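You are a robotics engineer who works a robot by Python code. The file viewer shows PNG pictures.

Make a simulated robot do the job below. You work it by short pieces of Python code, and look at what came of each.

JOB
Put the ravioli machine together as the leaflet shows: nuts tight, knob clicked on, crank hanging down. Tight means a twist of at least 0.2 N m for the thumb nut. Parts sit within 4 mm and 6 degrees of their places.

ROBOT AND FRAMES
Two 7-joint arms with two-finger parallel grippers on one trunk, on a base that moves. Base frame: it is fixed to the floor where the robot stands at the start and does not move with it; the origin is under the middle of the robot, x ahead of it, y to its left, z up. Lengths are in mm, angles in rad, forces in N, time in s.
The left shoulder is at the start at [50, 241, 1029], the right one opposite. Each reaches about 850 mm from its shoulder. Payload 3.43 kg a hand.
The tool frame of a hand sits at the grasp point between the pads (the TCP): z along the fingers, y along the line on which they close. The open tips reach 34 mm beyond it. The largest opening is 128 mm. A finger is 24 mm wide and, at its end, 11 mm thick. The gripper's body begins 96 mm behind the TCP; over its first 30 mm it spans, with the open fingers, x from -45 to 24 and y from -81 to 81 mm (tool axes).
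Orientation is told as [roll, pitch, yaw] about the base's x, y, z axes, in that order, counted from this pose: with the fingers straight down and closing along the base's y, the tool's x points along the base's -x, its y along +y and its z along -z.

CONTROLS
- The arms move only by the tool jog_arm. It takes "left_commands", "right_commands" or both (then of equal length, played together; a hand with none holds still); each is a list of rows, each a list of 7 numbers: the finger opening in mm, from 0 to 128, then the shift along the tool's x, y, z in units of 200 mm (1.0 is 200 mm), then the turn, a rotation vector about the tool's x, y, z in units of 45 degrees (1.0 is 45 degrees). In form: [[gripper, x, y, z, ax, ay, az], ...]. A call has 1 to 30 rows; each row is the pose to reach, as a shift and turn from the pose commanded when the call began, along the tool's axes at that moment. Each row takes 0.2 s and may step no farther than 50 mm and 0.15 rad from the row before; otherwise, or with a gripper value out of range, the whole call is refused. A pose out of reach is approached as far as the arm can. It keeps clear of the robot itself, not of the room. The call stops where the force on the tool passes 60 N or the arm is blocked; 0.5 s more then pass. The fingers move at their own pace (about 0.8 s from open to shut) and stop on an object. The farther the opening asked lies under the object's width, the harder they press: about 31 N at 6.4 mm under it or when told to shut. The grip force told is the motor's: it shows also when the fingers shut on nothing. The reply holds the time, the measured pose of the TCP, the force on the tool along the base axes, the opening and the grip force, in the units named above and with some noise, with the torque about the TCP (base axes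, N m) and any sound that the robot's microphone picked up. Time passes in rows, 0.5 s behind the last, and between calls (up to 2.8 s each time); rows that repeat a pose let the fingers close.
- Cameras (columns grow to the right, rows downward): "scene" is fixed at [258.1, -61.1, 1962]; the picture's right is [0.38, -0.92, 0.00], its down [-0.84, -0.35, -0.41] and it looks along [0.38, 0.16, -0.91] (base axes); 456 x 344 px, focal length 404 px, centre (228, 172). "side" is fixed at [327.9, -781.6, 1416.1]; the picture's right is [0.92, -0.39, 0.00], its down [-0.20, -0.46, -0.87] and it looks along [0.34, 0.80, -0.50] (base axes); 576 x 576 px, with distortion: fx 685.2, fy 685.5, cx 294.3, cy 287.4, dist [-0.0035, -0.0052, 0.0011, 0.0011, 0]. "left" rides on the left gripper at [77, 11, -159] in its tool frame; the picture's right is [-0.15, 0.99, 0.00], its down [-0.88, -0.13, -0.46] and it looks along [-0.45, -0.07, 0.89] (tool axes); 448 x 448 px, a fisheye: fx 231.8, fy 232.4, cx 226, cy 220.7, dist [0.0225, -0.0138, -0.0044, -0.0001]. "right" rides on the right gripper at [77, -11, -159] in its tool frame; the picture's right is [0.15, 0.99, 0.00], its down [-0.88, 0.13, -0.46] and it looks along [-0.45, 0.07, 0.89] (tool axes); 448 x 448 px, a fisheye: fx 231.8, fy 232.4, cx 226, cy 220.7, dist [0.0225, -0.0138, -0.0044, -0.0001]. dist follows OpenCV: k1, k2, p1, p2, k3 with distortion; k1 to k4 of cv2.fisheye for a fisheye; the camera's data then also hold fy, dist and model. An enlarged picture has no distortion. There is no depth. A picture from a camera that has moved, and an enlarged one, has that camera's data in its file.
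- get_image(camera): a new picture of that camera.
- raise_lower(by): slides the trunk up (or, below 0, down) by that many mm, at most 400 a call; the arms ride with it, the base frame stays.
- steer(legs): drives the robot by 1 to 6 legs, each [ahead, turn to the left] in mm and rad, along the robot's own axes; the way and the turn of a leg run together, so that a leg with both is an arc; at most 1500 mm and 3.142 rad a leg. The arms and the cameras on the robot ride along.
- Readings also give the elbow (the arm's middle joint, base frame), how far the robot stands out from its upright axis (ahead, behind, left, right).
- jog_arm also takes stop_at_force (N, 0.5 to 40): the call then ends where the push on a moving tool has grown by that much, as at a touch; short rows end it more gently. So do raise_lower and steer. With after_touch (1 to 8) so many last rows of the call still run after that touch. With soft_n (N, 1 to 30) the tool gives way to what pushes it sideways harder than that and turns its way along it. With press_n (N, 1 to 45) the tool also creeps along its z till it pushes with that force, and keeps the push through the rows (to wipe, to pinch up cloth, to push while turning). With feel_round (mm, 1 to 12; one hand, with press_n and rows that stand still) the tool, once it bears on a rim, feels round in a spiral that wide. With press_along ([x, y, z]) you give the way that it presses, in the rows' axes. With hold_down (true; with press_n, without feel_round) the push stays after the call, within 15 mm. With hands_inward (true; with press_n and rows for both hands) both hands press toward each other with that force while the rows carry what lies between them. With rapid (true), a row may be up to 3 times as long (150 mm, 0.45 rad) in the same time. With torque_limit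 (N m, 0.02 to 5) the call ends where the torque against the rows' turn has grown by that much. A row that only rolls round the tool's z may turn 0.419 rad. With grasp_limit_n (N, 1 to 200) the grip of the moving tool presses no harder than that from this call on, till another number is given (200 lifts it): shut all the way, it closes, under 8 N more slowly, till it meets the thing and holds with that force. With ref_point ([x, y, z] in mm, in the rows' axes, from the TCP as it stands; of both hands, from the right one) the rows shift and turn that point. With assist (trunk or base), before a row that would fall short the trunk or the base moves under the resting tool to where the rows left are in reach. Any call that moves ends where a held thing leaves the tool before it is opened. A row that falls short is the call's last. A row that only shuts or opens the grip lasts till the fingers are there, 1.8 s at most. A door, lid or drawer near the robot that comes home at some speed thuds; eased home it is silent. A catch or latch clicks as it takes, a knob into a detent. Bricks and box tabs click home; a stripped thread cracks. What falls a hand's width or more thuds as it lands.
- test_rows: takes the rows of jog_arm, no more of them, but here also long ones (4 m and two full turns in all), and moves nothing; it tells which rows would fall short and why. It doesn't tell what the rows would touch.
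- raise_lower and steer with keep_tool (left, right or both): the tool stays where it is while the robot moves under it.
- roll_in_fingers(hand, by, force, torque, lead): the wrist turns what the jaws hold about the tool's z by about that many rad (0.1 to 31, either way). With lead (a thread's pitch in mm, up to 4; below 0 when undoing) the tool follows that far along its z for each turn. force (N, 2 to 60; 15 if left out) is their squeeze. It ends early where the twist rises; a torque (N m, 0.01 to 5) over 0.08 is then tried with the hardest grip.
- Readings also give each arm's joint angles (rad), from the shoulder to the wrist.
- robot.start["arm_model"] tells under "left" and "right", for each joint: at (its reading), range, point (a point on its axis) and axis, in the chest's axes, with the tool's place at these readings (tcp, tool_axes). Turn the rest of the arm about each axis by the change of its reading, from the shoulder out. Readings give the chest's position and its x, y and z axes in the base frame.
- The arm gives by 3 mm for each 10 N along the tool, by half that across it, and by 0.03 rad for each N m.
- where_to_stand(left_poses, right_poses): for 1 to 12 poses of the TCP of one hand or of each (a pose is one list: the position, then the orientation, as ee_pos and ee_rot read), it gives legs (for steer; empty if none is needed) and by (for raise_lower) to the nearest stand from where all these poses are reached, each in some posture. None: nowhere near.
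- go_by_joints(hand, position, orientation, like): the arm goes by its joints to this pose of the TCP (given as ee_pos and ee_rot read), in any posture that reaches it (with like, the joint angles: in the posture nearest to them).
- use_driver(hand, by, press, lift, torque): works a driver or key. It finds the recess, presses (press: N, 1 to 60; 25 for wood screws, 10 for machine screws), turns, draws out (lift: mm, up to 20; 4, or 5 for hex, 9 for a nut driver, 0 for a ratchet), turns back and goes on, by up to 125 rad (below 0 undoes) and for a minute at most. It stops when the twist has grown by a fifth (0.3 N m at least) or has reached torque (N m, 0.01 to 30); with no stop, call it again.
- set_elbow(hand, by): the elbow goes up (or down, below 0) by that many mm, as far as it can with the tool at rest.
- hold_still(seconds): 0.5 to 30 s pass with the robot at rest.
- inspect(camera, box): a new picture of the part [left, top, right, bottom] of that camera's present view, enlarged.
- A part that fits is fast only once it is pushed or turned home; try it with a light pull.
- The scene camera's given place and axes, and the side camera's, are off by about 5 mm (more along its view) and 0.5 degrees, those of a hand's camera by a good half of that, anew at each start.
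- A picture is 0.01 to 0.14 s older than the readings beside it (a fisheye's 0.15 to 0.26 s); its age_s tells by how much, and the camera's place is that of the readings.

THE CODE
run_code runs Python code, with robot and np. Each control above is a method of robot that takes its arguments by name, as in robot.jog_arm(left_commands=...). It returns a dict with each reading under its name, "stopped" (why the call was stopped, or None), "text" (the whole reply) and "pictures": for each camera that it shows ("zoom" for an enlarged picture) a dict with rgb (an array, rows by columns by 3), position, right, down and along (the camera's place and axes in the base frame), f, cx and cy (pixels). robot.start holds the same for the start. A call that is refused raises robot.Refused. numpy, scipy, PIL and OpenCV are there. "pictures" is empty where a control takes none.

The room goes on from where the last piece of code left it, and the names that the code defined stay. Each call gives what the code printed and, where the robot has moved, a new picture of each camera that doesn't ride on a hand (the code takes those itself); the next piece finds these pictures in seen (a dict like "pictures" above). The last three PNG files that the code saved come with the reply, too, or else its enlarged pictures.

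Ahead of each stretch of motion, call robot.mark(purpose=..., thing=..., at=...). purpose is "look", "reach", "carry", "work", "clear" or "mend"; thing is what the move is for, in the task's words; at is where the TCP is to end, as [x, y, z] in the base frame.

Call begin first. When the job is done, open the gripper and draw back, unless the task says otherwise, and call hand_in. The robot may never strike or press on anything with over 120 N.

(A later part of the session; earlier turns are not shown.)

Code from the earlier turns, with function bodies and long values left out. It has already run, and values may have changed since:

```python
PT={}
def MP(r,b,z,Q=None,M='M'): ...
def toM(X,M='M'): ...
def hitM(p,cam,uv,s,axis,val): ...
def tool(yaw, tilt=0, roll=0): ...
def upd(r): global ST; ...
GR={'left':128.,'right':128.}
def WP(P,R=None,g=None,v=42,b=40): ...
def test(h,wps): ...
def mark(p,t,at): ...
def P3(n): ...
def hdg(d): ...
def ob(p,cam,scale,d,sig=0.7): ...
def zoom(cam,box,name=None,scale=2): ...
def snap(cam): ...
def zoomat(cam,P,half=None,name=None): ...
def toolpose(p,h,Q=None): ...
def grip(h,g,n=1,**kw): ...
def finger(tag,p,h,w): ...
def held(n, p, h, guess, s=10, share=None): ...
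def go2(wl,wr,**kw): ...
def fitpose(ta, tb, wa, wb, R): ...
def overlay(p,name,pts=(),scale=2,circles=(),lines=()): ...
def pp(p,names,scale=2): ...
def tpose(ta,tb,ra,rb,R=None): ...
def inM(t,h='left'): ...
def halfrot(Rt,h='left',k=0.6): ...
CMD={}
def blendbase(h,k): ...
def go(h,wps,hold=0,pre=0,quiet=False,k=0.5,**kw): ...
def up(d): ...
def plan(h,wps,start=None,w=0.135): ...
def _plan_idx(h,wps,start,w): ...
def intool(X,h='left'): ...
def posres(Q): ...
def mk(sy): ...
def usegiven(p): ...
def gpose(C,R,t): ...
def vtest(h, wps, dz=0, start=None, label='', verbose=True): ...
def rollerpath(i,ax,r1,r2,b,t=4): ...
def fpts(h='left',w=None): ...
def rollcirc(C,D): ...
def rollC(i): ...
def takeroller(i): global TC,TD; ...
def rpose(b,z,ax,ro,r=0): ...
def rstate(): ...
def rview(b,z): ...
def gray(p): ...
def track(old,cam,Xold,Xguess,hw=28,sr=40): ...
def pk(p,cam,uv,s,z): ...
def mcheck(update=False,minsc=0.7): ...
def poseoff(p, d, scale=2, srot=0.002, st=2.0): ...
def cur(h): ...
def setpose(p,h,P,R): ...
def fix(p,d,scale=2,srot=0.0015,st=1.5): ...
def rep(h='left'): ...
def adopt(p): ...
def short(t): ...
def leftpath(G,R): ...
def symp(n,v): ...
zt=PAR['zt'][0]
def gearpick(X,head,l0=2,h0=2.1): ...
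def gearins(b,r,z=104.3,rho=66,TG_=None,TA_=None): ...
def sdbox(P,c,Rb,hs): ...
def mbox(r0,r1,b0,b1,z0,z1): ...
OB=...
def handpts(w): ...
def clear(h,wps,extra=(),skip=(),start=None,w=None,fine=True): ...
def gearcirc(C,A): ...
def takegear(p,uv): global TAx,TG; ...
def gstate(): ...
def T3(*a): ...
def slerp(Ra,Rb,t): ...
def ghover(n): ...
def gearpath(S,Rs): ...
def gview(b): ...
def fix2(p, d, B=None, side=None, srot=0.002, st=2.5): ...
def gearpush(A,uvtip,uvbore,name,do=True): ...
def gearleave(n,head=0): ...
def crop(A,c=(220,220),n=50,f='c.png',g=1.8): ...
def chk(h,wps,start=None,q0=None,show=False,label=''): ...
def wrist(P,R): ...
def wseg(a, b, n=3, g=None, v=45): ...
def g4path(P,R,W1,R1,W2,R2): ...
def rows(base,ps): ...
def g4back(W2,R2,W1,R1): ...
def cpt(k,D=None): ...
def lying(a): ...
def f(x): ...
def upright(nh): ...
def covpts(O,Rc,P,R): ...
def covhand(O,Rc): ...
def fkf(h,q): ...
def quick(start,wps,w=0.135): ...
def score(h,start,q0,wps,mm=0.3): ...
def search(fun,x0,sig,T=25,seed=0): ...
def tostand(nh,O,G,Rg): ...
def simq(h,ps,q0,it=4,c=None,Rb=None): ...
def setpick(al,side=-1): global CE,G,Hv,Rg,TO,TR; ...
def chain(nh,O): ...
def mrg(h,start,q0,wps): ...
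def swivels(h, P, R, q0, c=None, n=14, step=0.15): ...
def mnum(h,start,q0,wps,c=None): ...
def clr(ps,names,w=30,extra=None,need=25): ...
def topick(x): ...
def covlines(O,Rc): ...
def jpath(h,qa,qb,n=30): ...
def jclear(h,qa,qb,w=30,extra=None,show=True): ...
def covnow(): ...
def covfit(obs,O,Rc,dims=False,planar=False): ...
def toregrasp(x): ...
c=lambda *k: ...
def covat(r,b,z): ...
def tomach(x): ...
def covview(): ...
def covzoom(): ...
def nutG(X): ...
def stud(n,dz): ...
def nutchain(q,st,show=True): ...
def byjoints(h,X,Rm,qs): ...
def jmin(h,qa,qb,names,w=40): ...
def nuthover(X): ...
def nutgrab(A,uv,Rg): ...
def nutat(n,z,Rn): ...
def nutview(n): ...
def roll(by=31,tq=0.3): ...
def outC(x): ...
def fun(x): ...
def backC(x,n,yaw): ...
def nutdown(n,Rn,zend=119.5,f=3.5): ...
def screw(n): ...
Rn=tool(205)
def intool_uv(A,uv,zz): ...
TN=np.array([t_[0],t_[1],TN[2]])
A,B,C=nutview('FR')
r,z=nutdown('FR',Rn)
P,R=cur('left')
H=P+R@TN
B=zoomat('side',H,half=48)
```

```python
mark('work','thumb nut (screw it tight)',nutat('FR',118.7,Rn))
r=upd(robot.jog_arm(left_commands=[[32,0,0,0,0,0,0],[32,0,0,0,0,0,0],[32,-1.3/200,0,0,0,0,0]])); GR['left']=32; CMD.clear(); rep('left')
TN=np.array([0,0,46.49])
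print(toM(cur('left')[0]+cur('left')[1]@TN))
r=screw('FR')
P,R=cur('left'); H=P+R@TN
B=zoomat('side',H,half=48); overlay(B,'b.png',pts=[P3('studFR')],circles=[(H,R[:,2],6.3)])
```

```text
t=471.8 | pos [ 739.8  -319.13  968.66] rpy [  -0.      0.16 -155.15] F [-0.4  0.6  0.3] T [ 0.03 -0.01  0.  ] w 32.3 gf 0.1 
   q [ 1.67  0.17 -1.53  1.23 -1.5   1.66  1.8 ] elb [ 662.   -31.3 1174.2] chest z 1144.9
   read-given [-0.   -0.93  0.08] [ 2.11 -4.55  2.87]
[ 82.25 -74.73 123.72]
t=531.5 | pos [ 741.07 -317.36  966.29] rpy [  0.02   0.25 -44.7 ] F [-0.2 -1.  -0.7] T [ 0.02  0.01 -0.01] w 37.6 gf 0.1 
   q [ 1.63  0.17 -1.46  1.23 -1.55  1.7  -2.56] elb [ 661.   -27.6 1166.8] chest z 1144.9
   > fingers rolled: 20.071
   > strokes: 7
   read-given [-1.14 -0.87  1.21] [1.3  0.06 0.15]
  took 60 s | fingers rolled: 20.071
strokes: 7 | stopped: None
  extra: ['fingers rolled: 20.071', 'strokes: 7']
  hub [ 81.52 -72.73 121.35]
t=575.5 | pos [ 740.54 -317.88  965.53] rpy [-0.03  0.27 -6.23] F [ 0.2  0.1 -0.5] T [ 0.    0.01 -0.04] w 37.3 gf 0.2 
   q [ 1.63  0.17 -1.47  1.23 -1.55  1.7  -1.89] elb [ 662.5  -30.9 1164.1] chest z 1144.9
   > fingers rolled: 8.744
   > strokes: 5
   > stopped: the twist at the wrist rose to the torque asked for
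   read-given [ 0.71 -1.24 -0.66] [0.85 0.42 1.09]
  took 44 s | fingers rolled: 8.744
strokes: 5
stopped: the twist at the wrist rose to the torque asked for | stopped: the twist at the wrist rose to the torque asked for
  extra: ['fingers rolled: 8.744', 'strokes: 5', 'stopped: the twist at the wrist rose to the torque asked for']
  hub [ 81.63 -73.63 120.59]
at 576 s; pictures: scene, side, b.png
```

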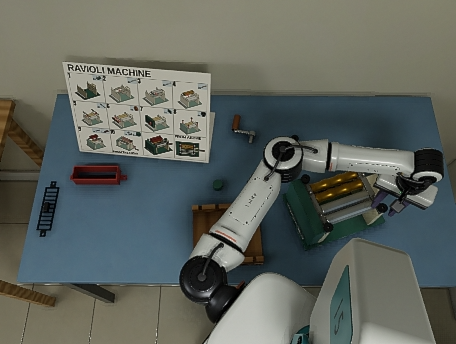

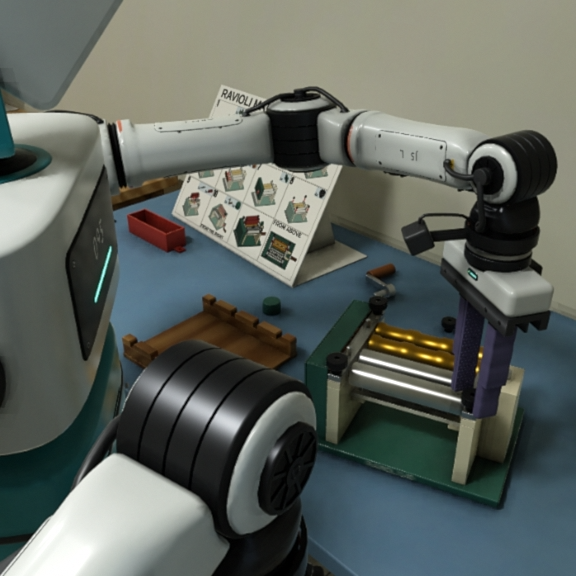

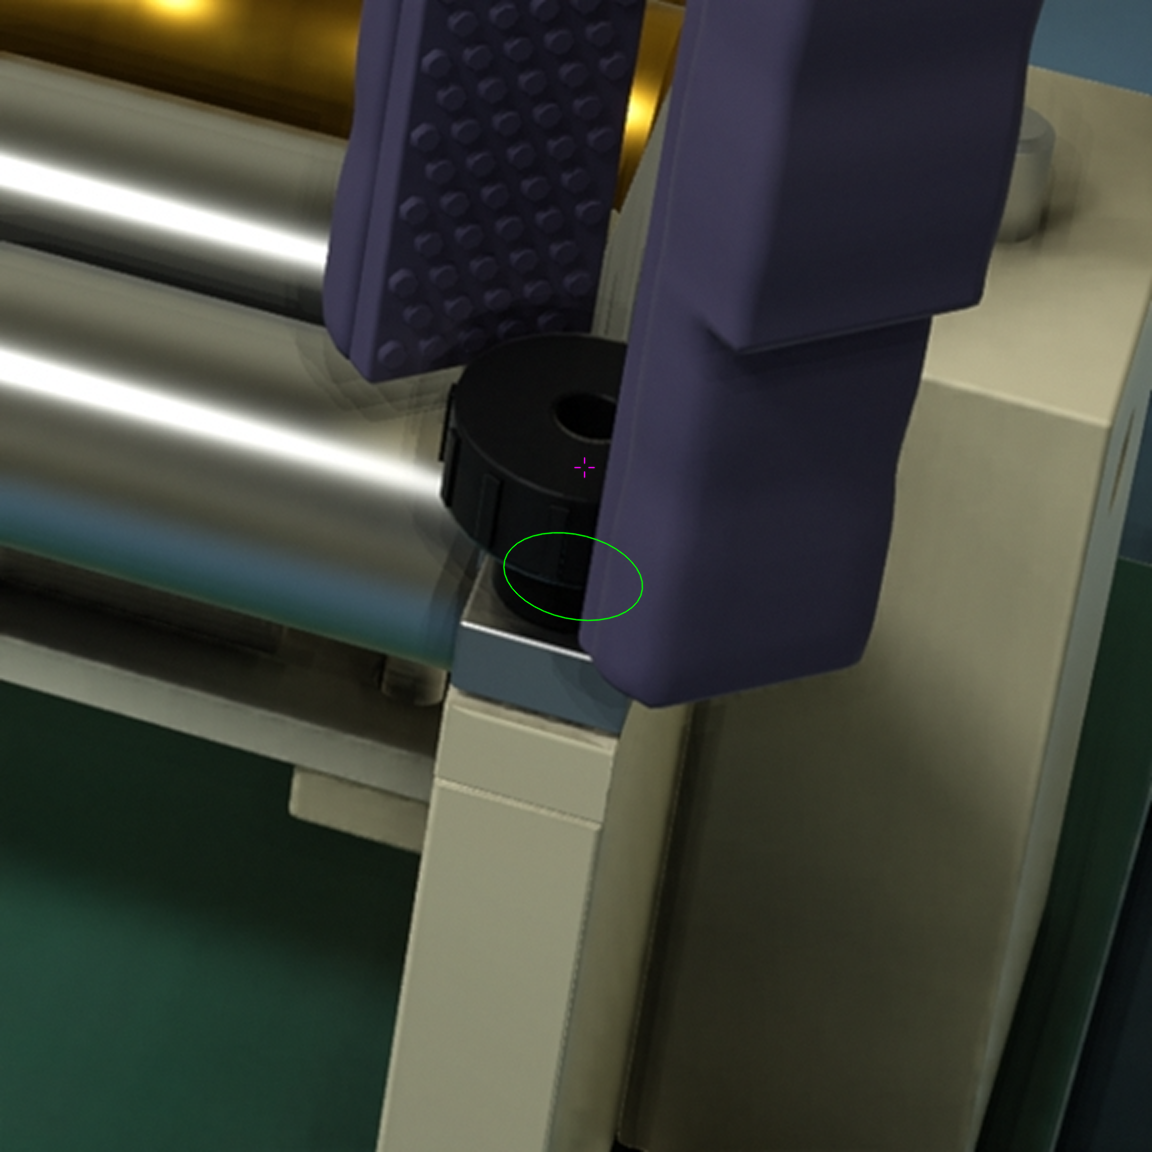

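```python
OB['nutFR']=mbox(81.1-13,81.1+13,-73.9-13,-73.9+13,119,139)
P,R=cur('left')
X=P3('nutD'); G=nutG(X); Rg=tool(120)
Rn=tool(205)
w=[WP(P+up(26),R,g=42,v=22,b=10),WP(MP(78,30,205),tool(45),v=42,b=40),WP(MP(20,170,195),tool(95),v=42,b=50),WP(G+up(75),Rg,v=36,b=25),WP(G+up(20),Rg,v=20)]
print(toM(G))
clear('left',w); q=chk('left',w); test('left',w)
A=zoomat('side',X,half=48); overlay(A,'a.png',pts=[X],circles=[(X,[0,0,1],12.5)])
```

```text
[-15.25 256.31  46.6 ]
  clearance {'frame': (22.1, 0.0, (-6, 25, 28)), 'gearbox': (27.9, 0.0, (-6, 25, 28)), 'table': (32.6, 0.98, (-6, 27, 28)), 'barR': (9.4, 0.0, (-6, 25, 28)), 'nutFR': (5.6, 0.0, (6, 25, 28))}
 21 rows; joint margins [1.28 0.58 1.04 0.84 1.24 0.25 1.12] err 0.1 max dq 0.10 q_end [ 1.47  0.64 -1.52  0.88 -1.63  1.51 -0.5 ] elb [ 658.  111. 1120.] links {}
21 rows: every row is in reach
at 576 s; pictures: scene, side, a.png
```

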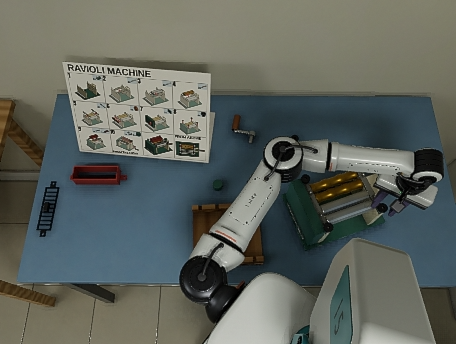

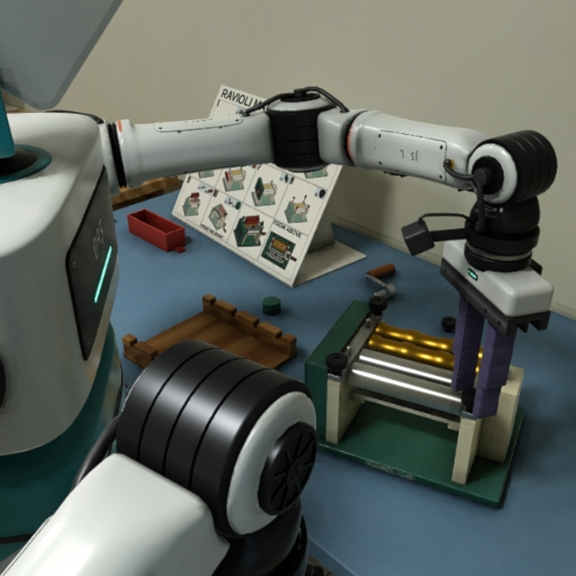

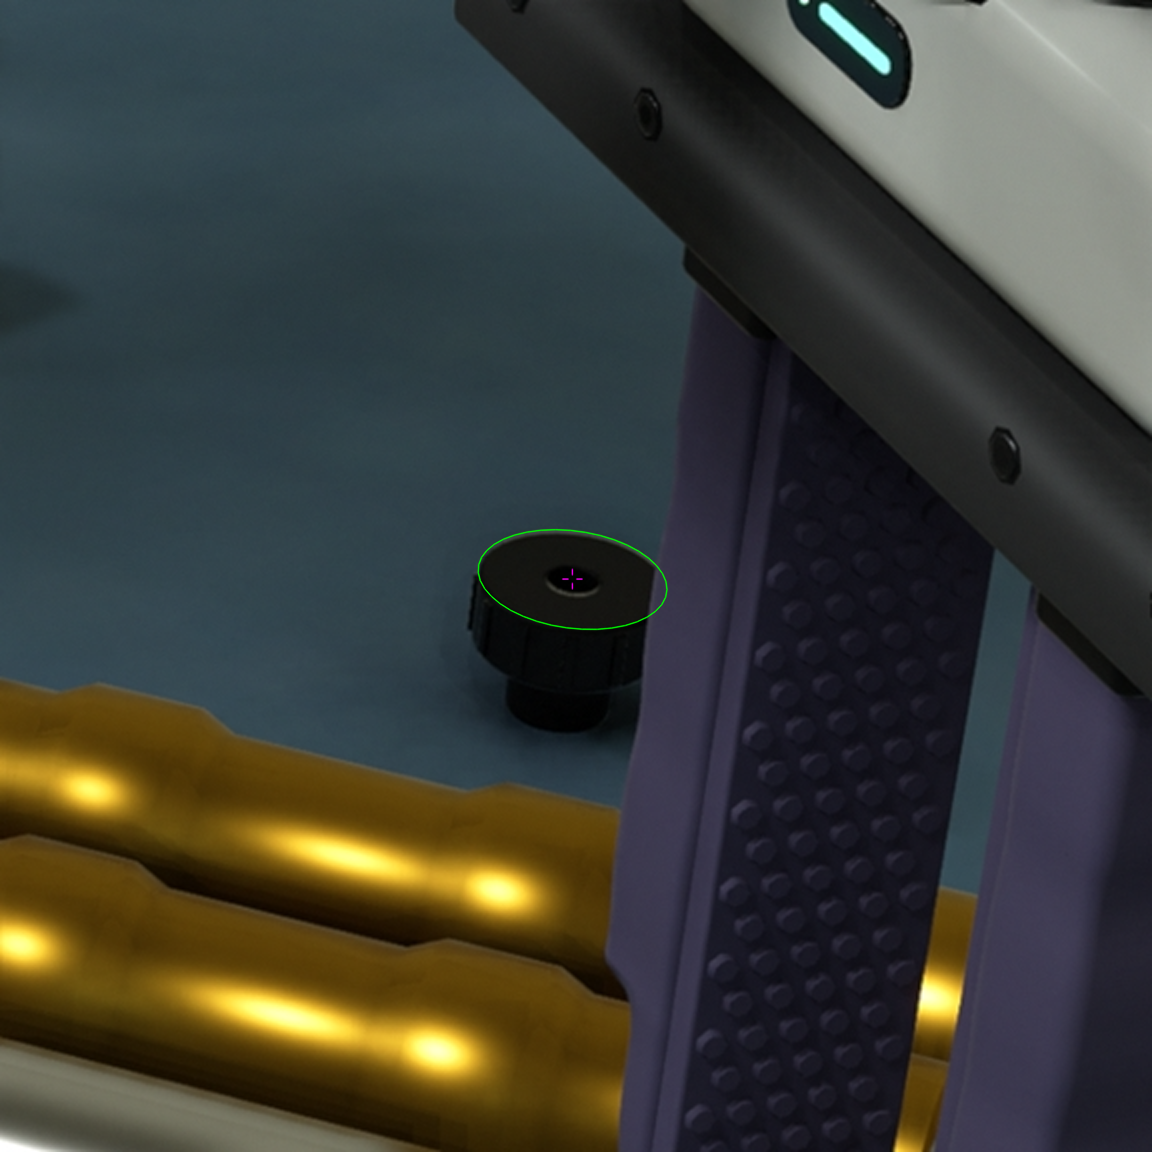

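```python
mark('reach','thumb nut (fourth)',G)
r=go('left',w,hold=1,k=0.7)
A=nuthover(X)
```

```text
t=580.1 | pos [922.5  -26.38 863.98] rpy [  0.1   -0.09 120.  ] F [-0.9  0.7 -0.6] T [ 0.   -0.01  0.04] w 42.5 gf 0.1 
   q [ 1.47  0.63 -1.51  0.87 -1.64  1.52 -0.51] elb [ 657.2  111.4 1115.9] chest z 1144.9
   read-given [ 0.6  -1.85 -0.17] [-2.31 -0.79  0.87]
   err [-1.39  0.73 -1.07] [0.03 0.13 0.  ]
pred [448.73 467.01]
at 580 s; pictures: scene, side, a.png
```

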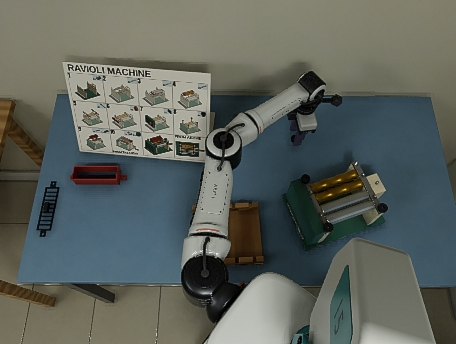

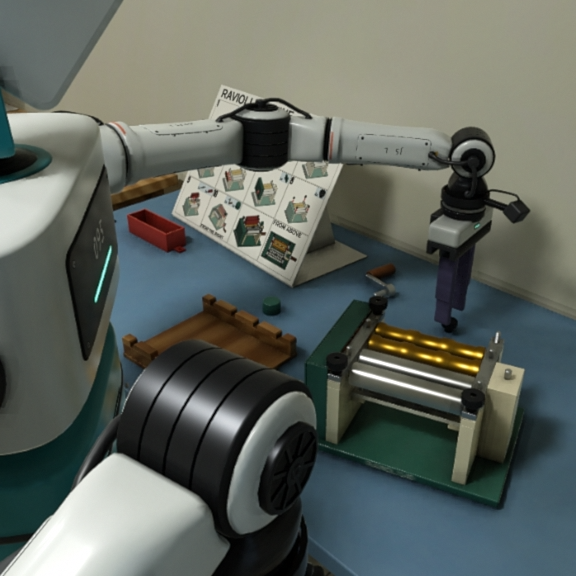

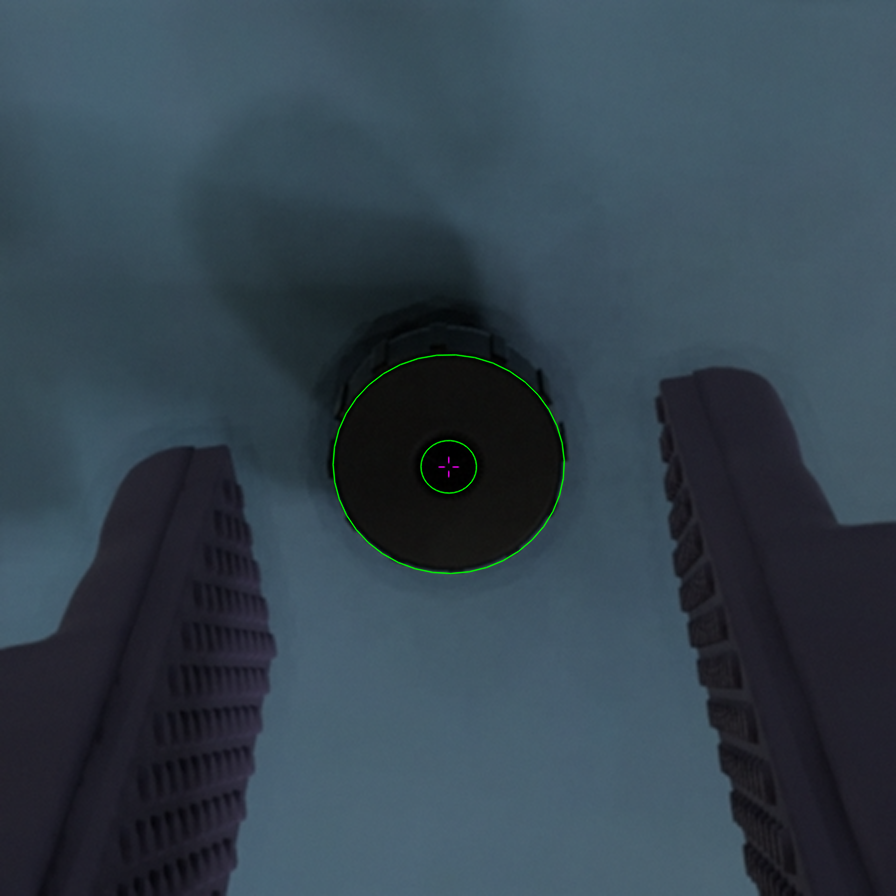

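```python
CR1=zoomat('left',np.array([860,140,zt+10]),half=60,name='cr1.png'); KN1=zoomat('left',np.array([681,145,zt+10]),half=38,name='kn1.png')
A0=A
A,B=nutgrab(A0,(448,464),Rg)
```

```text
[924.09 -27.4  818.3 ]
t=581.3 | pos [924.52 -26.89 845.67] rpy [  0.01  -0.12 120.02] F [-0.9 -0.3  0.8] T [-0.01  0.    0.06] w 42.5 gf 0.0 
   q [ 1.44  0.61 -1.51  0.83 -1.64  1.49 -0.52] elb [ 657.8  103.7 1110.2] chest z 1144.9
   read-given [-1.03 -1.22  0.65] [-4.06  0.8   0.51]
   err [0.42 0.51 0.62] [0.09 0.07 0.02]
t=582.0 | pos [924.52 -26.84 845.57] rpy [  0.01  -0.11 120.02] F [0.3 0.  0.2] T [-0.01  0.01  0.01] w 23.9 gf 26.4 
   q [ 1.44  0.61 -1.51  0.83 -1.64  1.48 -0.52] elb [ 657.8  103.7 1110.2] chest z 1144.9
   read-given [-1.04 -1.12  0.65] [-4.11  0.94  0.37]
axis at [451.47 461.08]
at 582 s; pictures: scene, side, kn1.png, a.png, b.png
```

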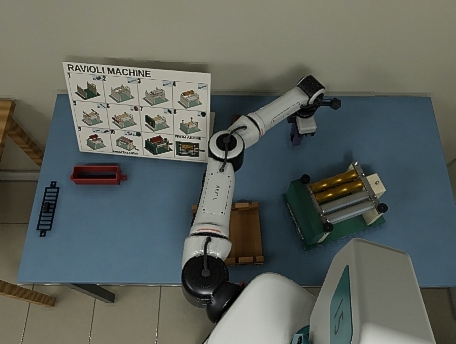

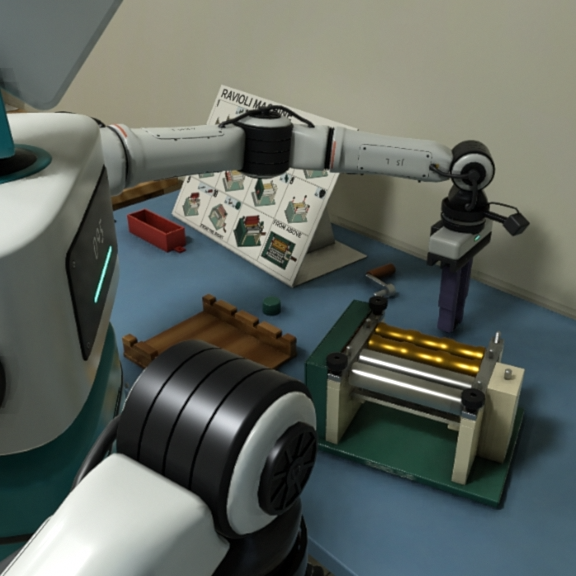

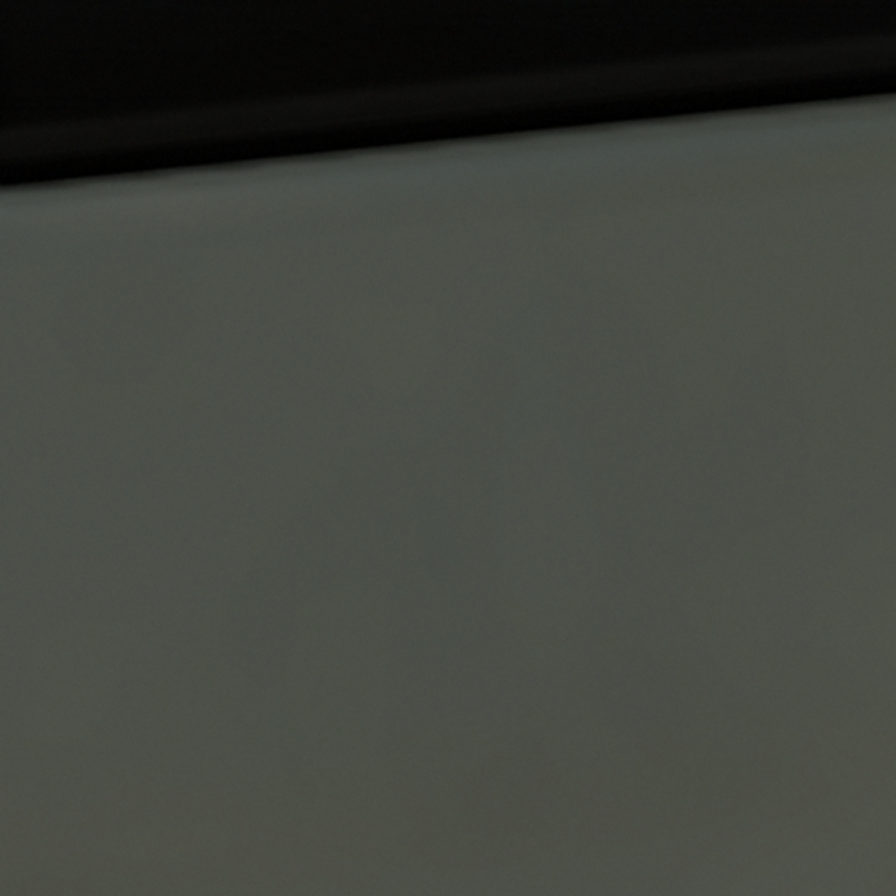

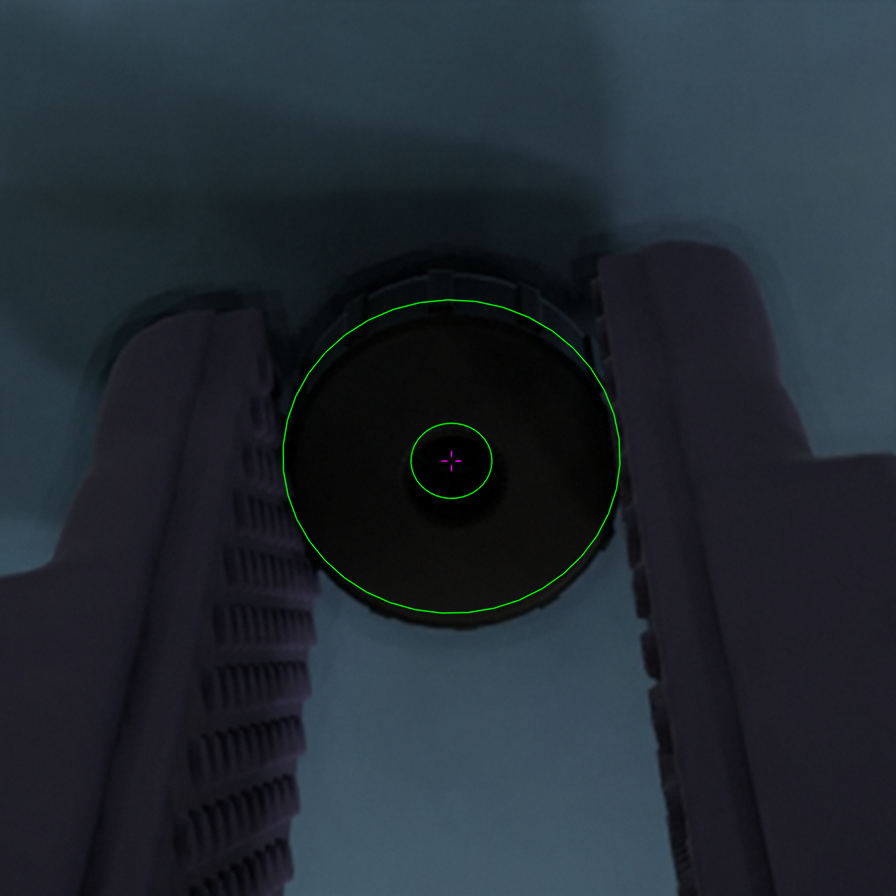

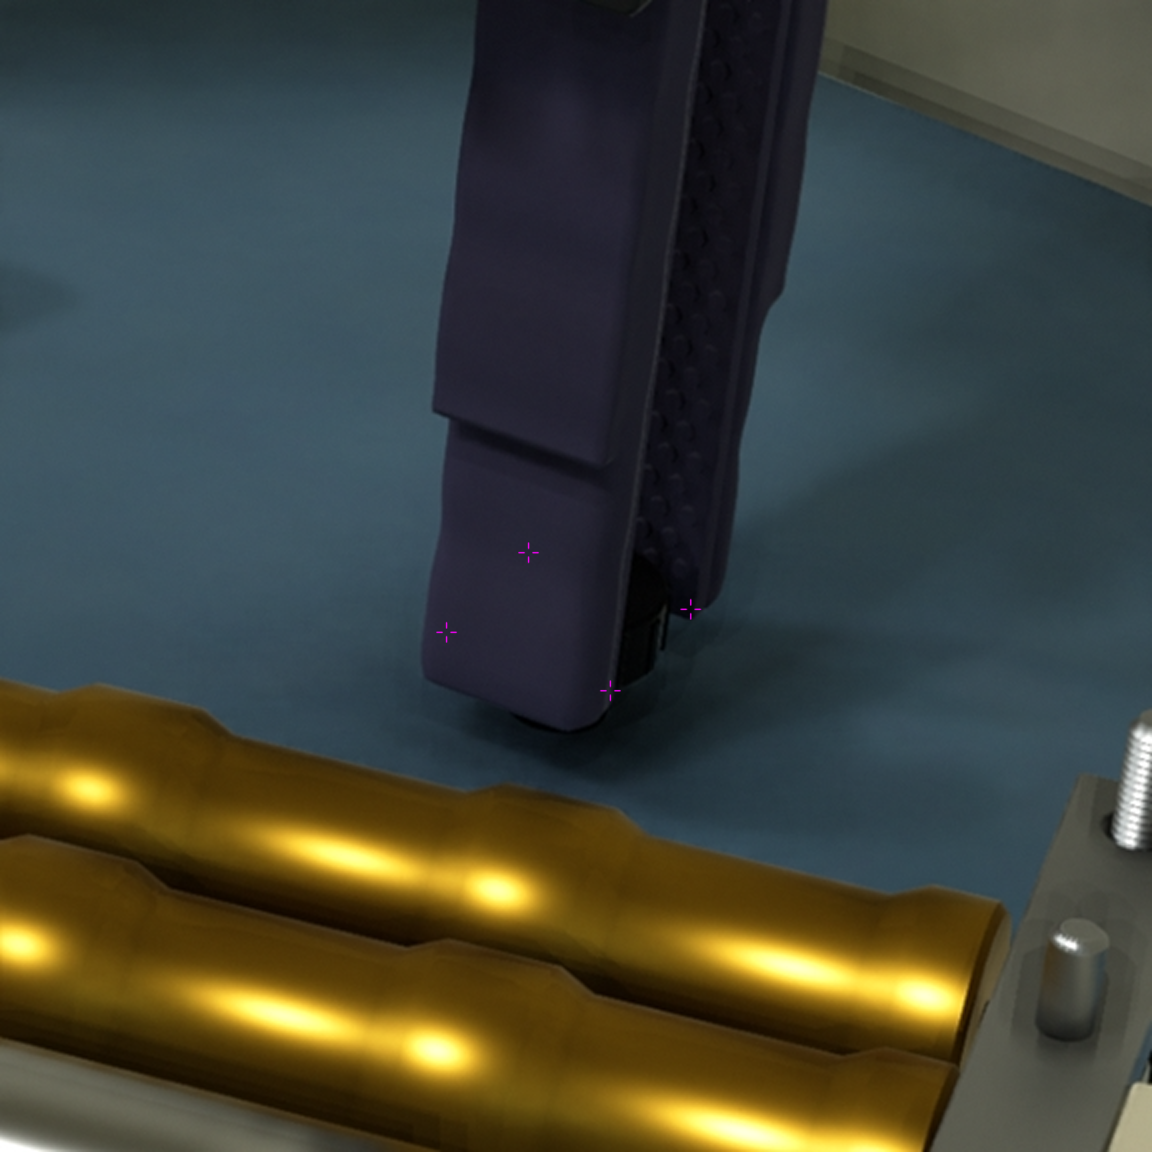

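```python
t=intool_uv(A,(455,478),46.45-19.85); print(t)
TN=np.array([t[0],t[1],46.45])
Rn=tool(205)
P,R=cur('left')
E=nutat('BR',141,Rn)
w=[WP(P+up(50),R,v=30,b=25),WP(MP(30,175,200),tool(160),v=42,b=45),WP(E+up(22),Rn,v=32,b=12),WP(E,Rn,v=12)]
clear('left',w,extra=[TN]); q=chk('left',w); r=test('left',w)
if 'short' not in r['text']:
    mark('carry','thumb nut (fourth)',E)
    r=go('left',w,hold=1,k=0.7)
    A,B,C=nutview('BR')
```

```text
[-1.32  0.06 26.6 ]
Traceback (most recent call last):
  File "code185", line 7, in <module>
    clear('left',w,extra=[TN]); q=chk('left',w); r=test('left',w)
    ~~~~~^^^^^^^^^^^^^^^^^^^^^
  File "code75", line 27, in clear
    if len(extra): hp=np.vstack([hp,extra])
                      ~~~~~~~~~^^^^^^^^^^^^
ValueError: all the input array dimensions except for the concatenation axis must match exactly, but along dimension 1, the array at index 0 has size 4 and the array at index 1 has size 3
at 582 s; pictures: none, as the robot has not moved
```

```python
clear('left',w,extra=[[*TN,6.5]]); q=chk('left',w); r=test('left',w)
if 'short' not in r['text']:
    mark('carry','thumb nut (fourth)',E)
    r=go('left',w,hold=1,k=0.7)
    A,B,C=nutview('BR')
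```

```text
clearance {'frame': (15.5, 0.97, (-1, 0, 46)), 'table': (2.2, 0.0, (-1, 0, 46)), 'barR': (0.5, 0.97, (-1, 0, 46))}
 15 rows; joint margins [1.28 0.72 1.06 0.83 1.22 0.24 1.6 ] err 0.1 max dq 0.17 q_end [ 1.66  0.32 -1.45  0.98 -1.58  1.74  1.41] elb [ 668.   14. 1173.] links {}
15 rows: every row is in reach
t=585.5 | pos [ 851.59 -218.94  986.32] rpy [   0.14    0.11 -154.78] F [ 0.3  0.1 -0.1] T [0.   0.04 0.01] w 23.9 gf 25.7 
   q [ 1.66  0.31 -1.44  0.97 -1.59  1.74  1.4 ] elb [ 667.2   12.5 1172.4] chest z 1144.9
   read-given [-0.77  0.08  0.17] [ 0.69  0.09 -0.95]
   err [-0.27  0.44  0.41] [-0.08 -0.16  0.22]
hub [ 80.74  74.03 141.41] stud [ 81.11  73.89 133.45]
hand [(447, 458), (559, 680), (722, 1012), (446, 423)] nut top (444, 536)
side hub (578, 549) stud (570, 613) scene hub (572, 418) stud (562, 436)
at 585 s; pictures: scene, side, a.png, b.png, c.png
```

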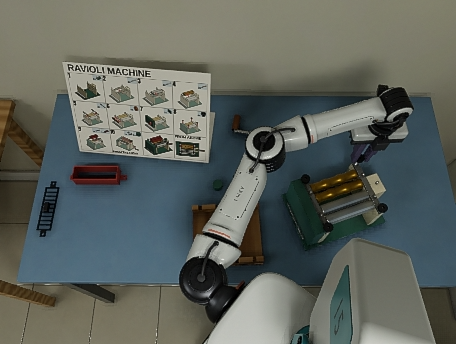

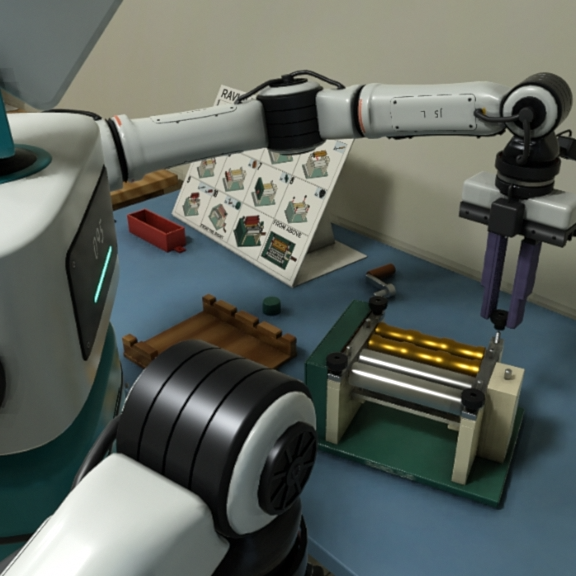

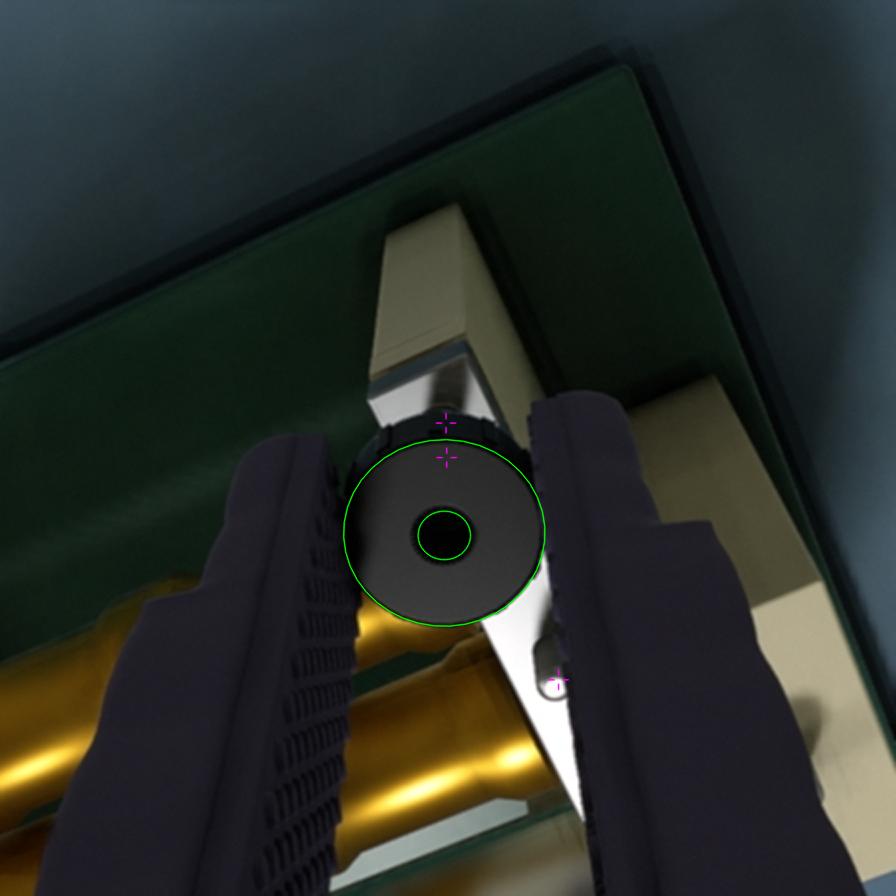

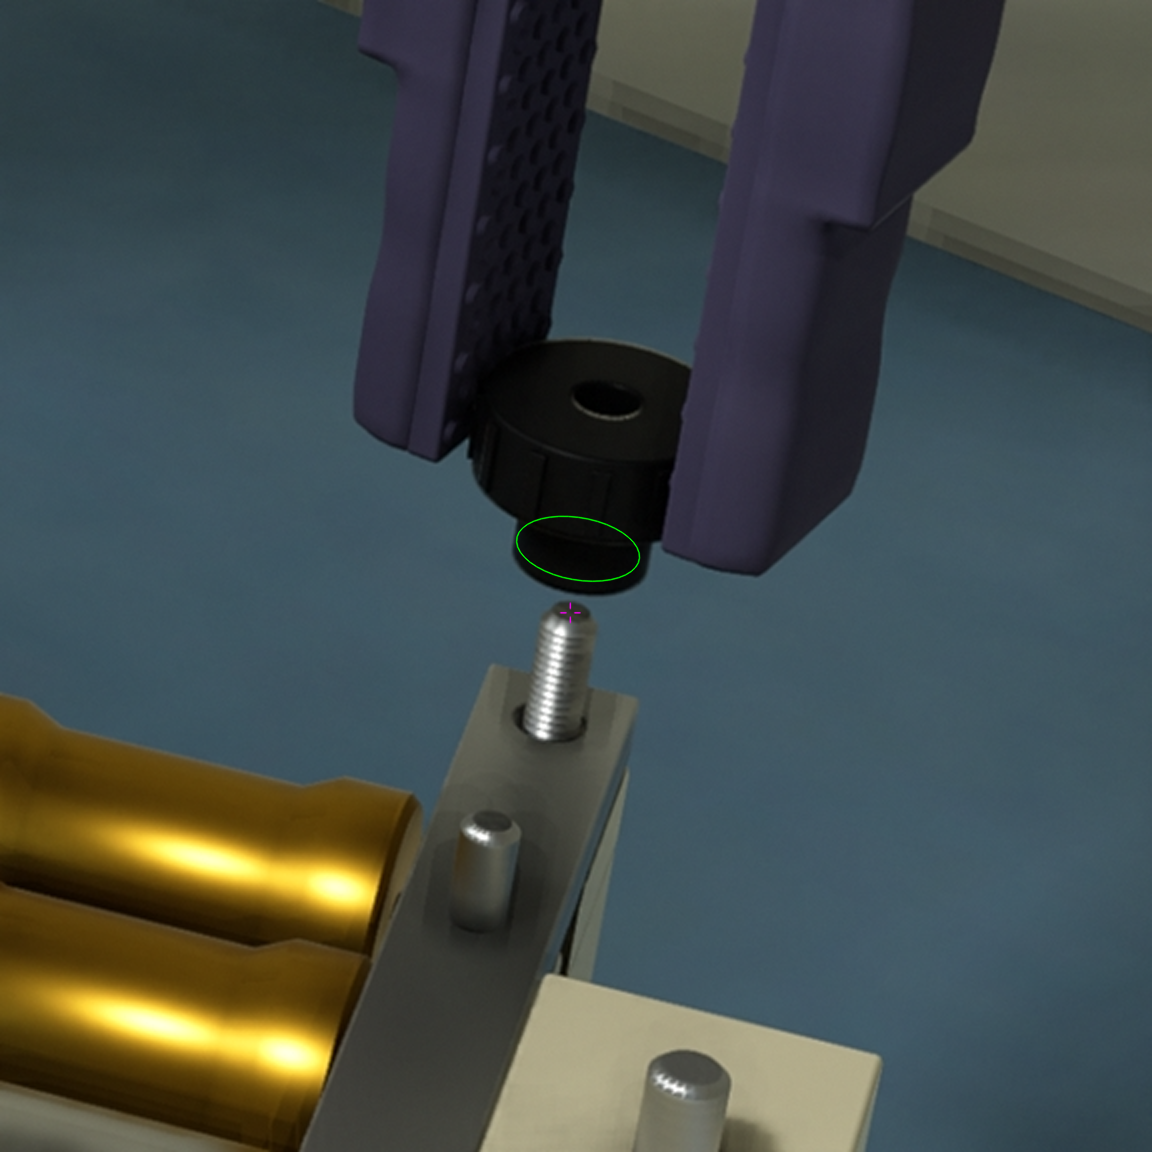

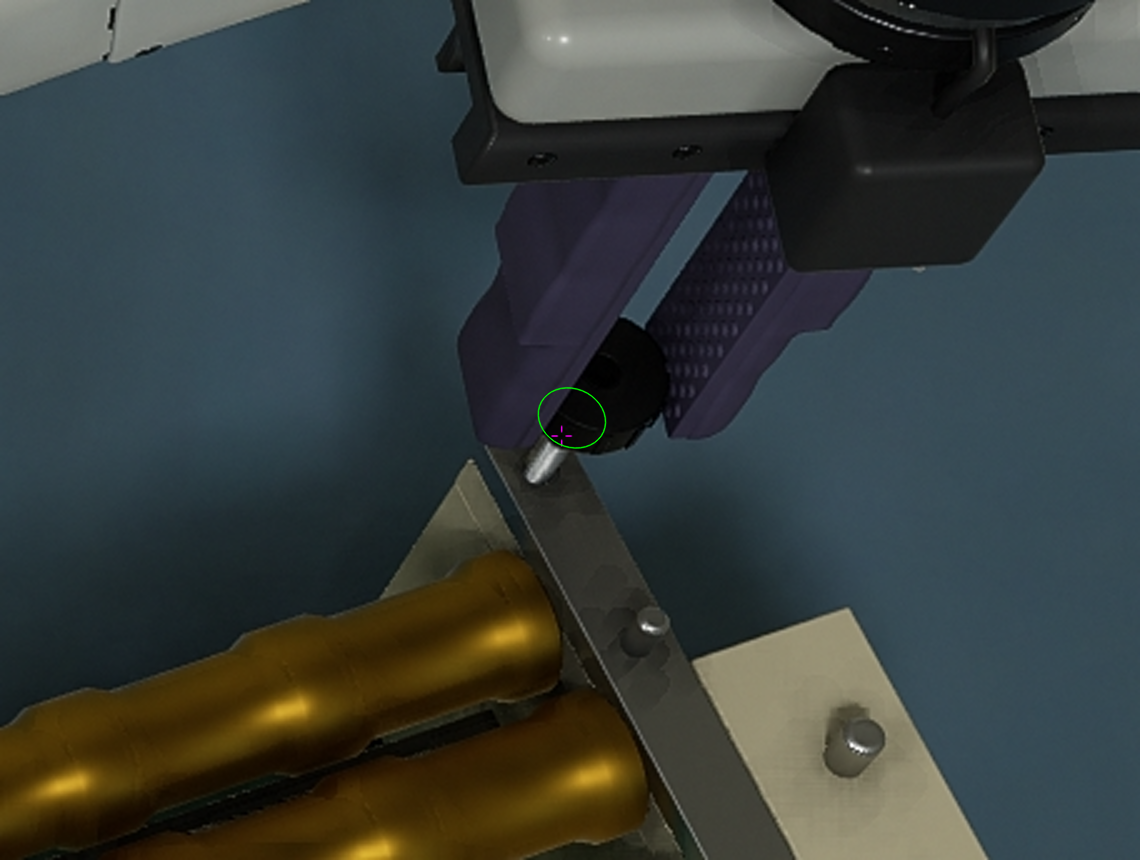

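```python
pBR=T3((B,'side',(491,821),2),(C,'scene',(652,619),2.5)); print(toM(pBR), hitM(B,'side',(491,821),2,2,131), hitM(C,'scene',(652,619),2.5,2,131))
print('peg',toM(T3((B,'side',(689,1068),2),(C,'scene',(866,733),2.5))))
print('stud',hitM(B,'side',(571,611),2,2,133.45))
fix2(A,[(pBR,(555,686))],B,[(TN,(580.5,561)),(TN-np.array([0,0,19.85]),(607,400))],st=1.5)
print(toM(cur('left')[0]+cur('left')[1]@TN))
A,B,C=nutview('BR')
```

```text
tri res ([0.03477620402749575, 0.03477620402746916],)
[ 80.85  34.72 131.22] [ 80.84  35.08 131.  ] [ 80.92  34.76 131.  ]
  tri res ([0.31001143162479816, 0.3100114316246778],)
peg [107.23   0.3  131.5 ]
stud [ 81.11  74.28 133.45]
pose fixed by (M) [ 0.38  0.17 -1.41] rot [-0.1  -0.33  0.01] res [-0.09 -0.11 -0.27 -0.91  0.22  0.72]
[ 81.13  74.21 140.  ]
hub [ 81.13  74.21 140.  ] stud [ 81.11  73.89 133.45]
hand [(444, 455), (557, 678), (721, 1011), (444, 420)] nut top (444, 527)
side hub (580, 548) stud (570, 601) scene hub (571, 420) stud (562, 436)
at 585 s; pictures: a.png, b.png, c.png
```

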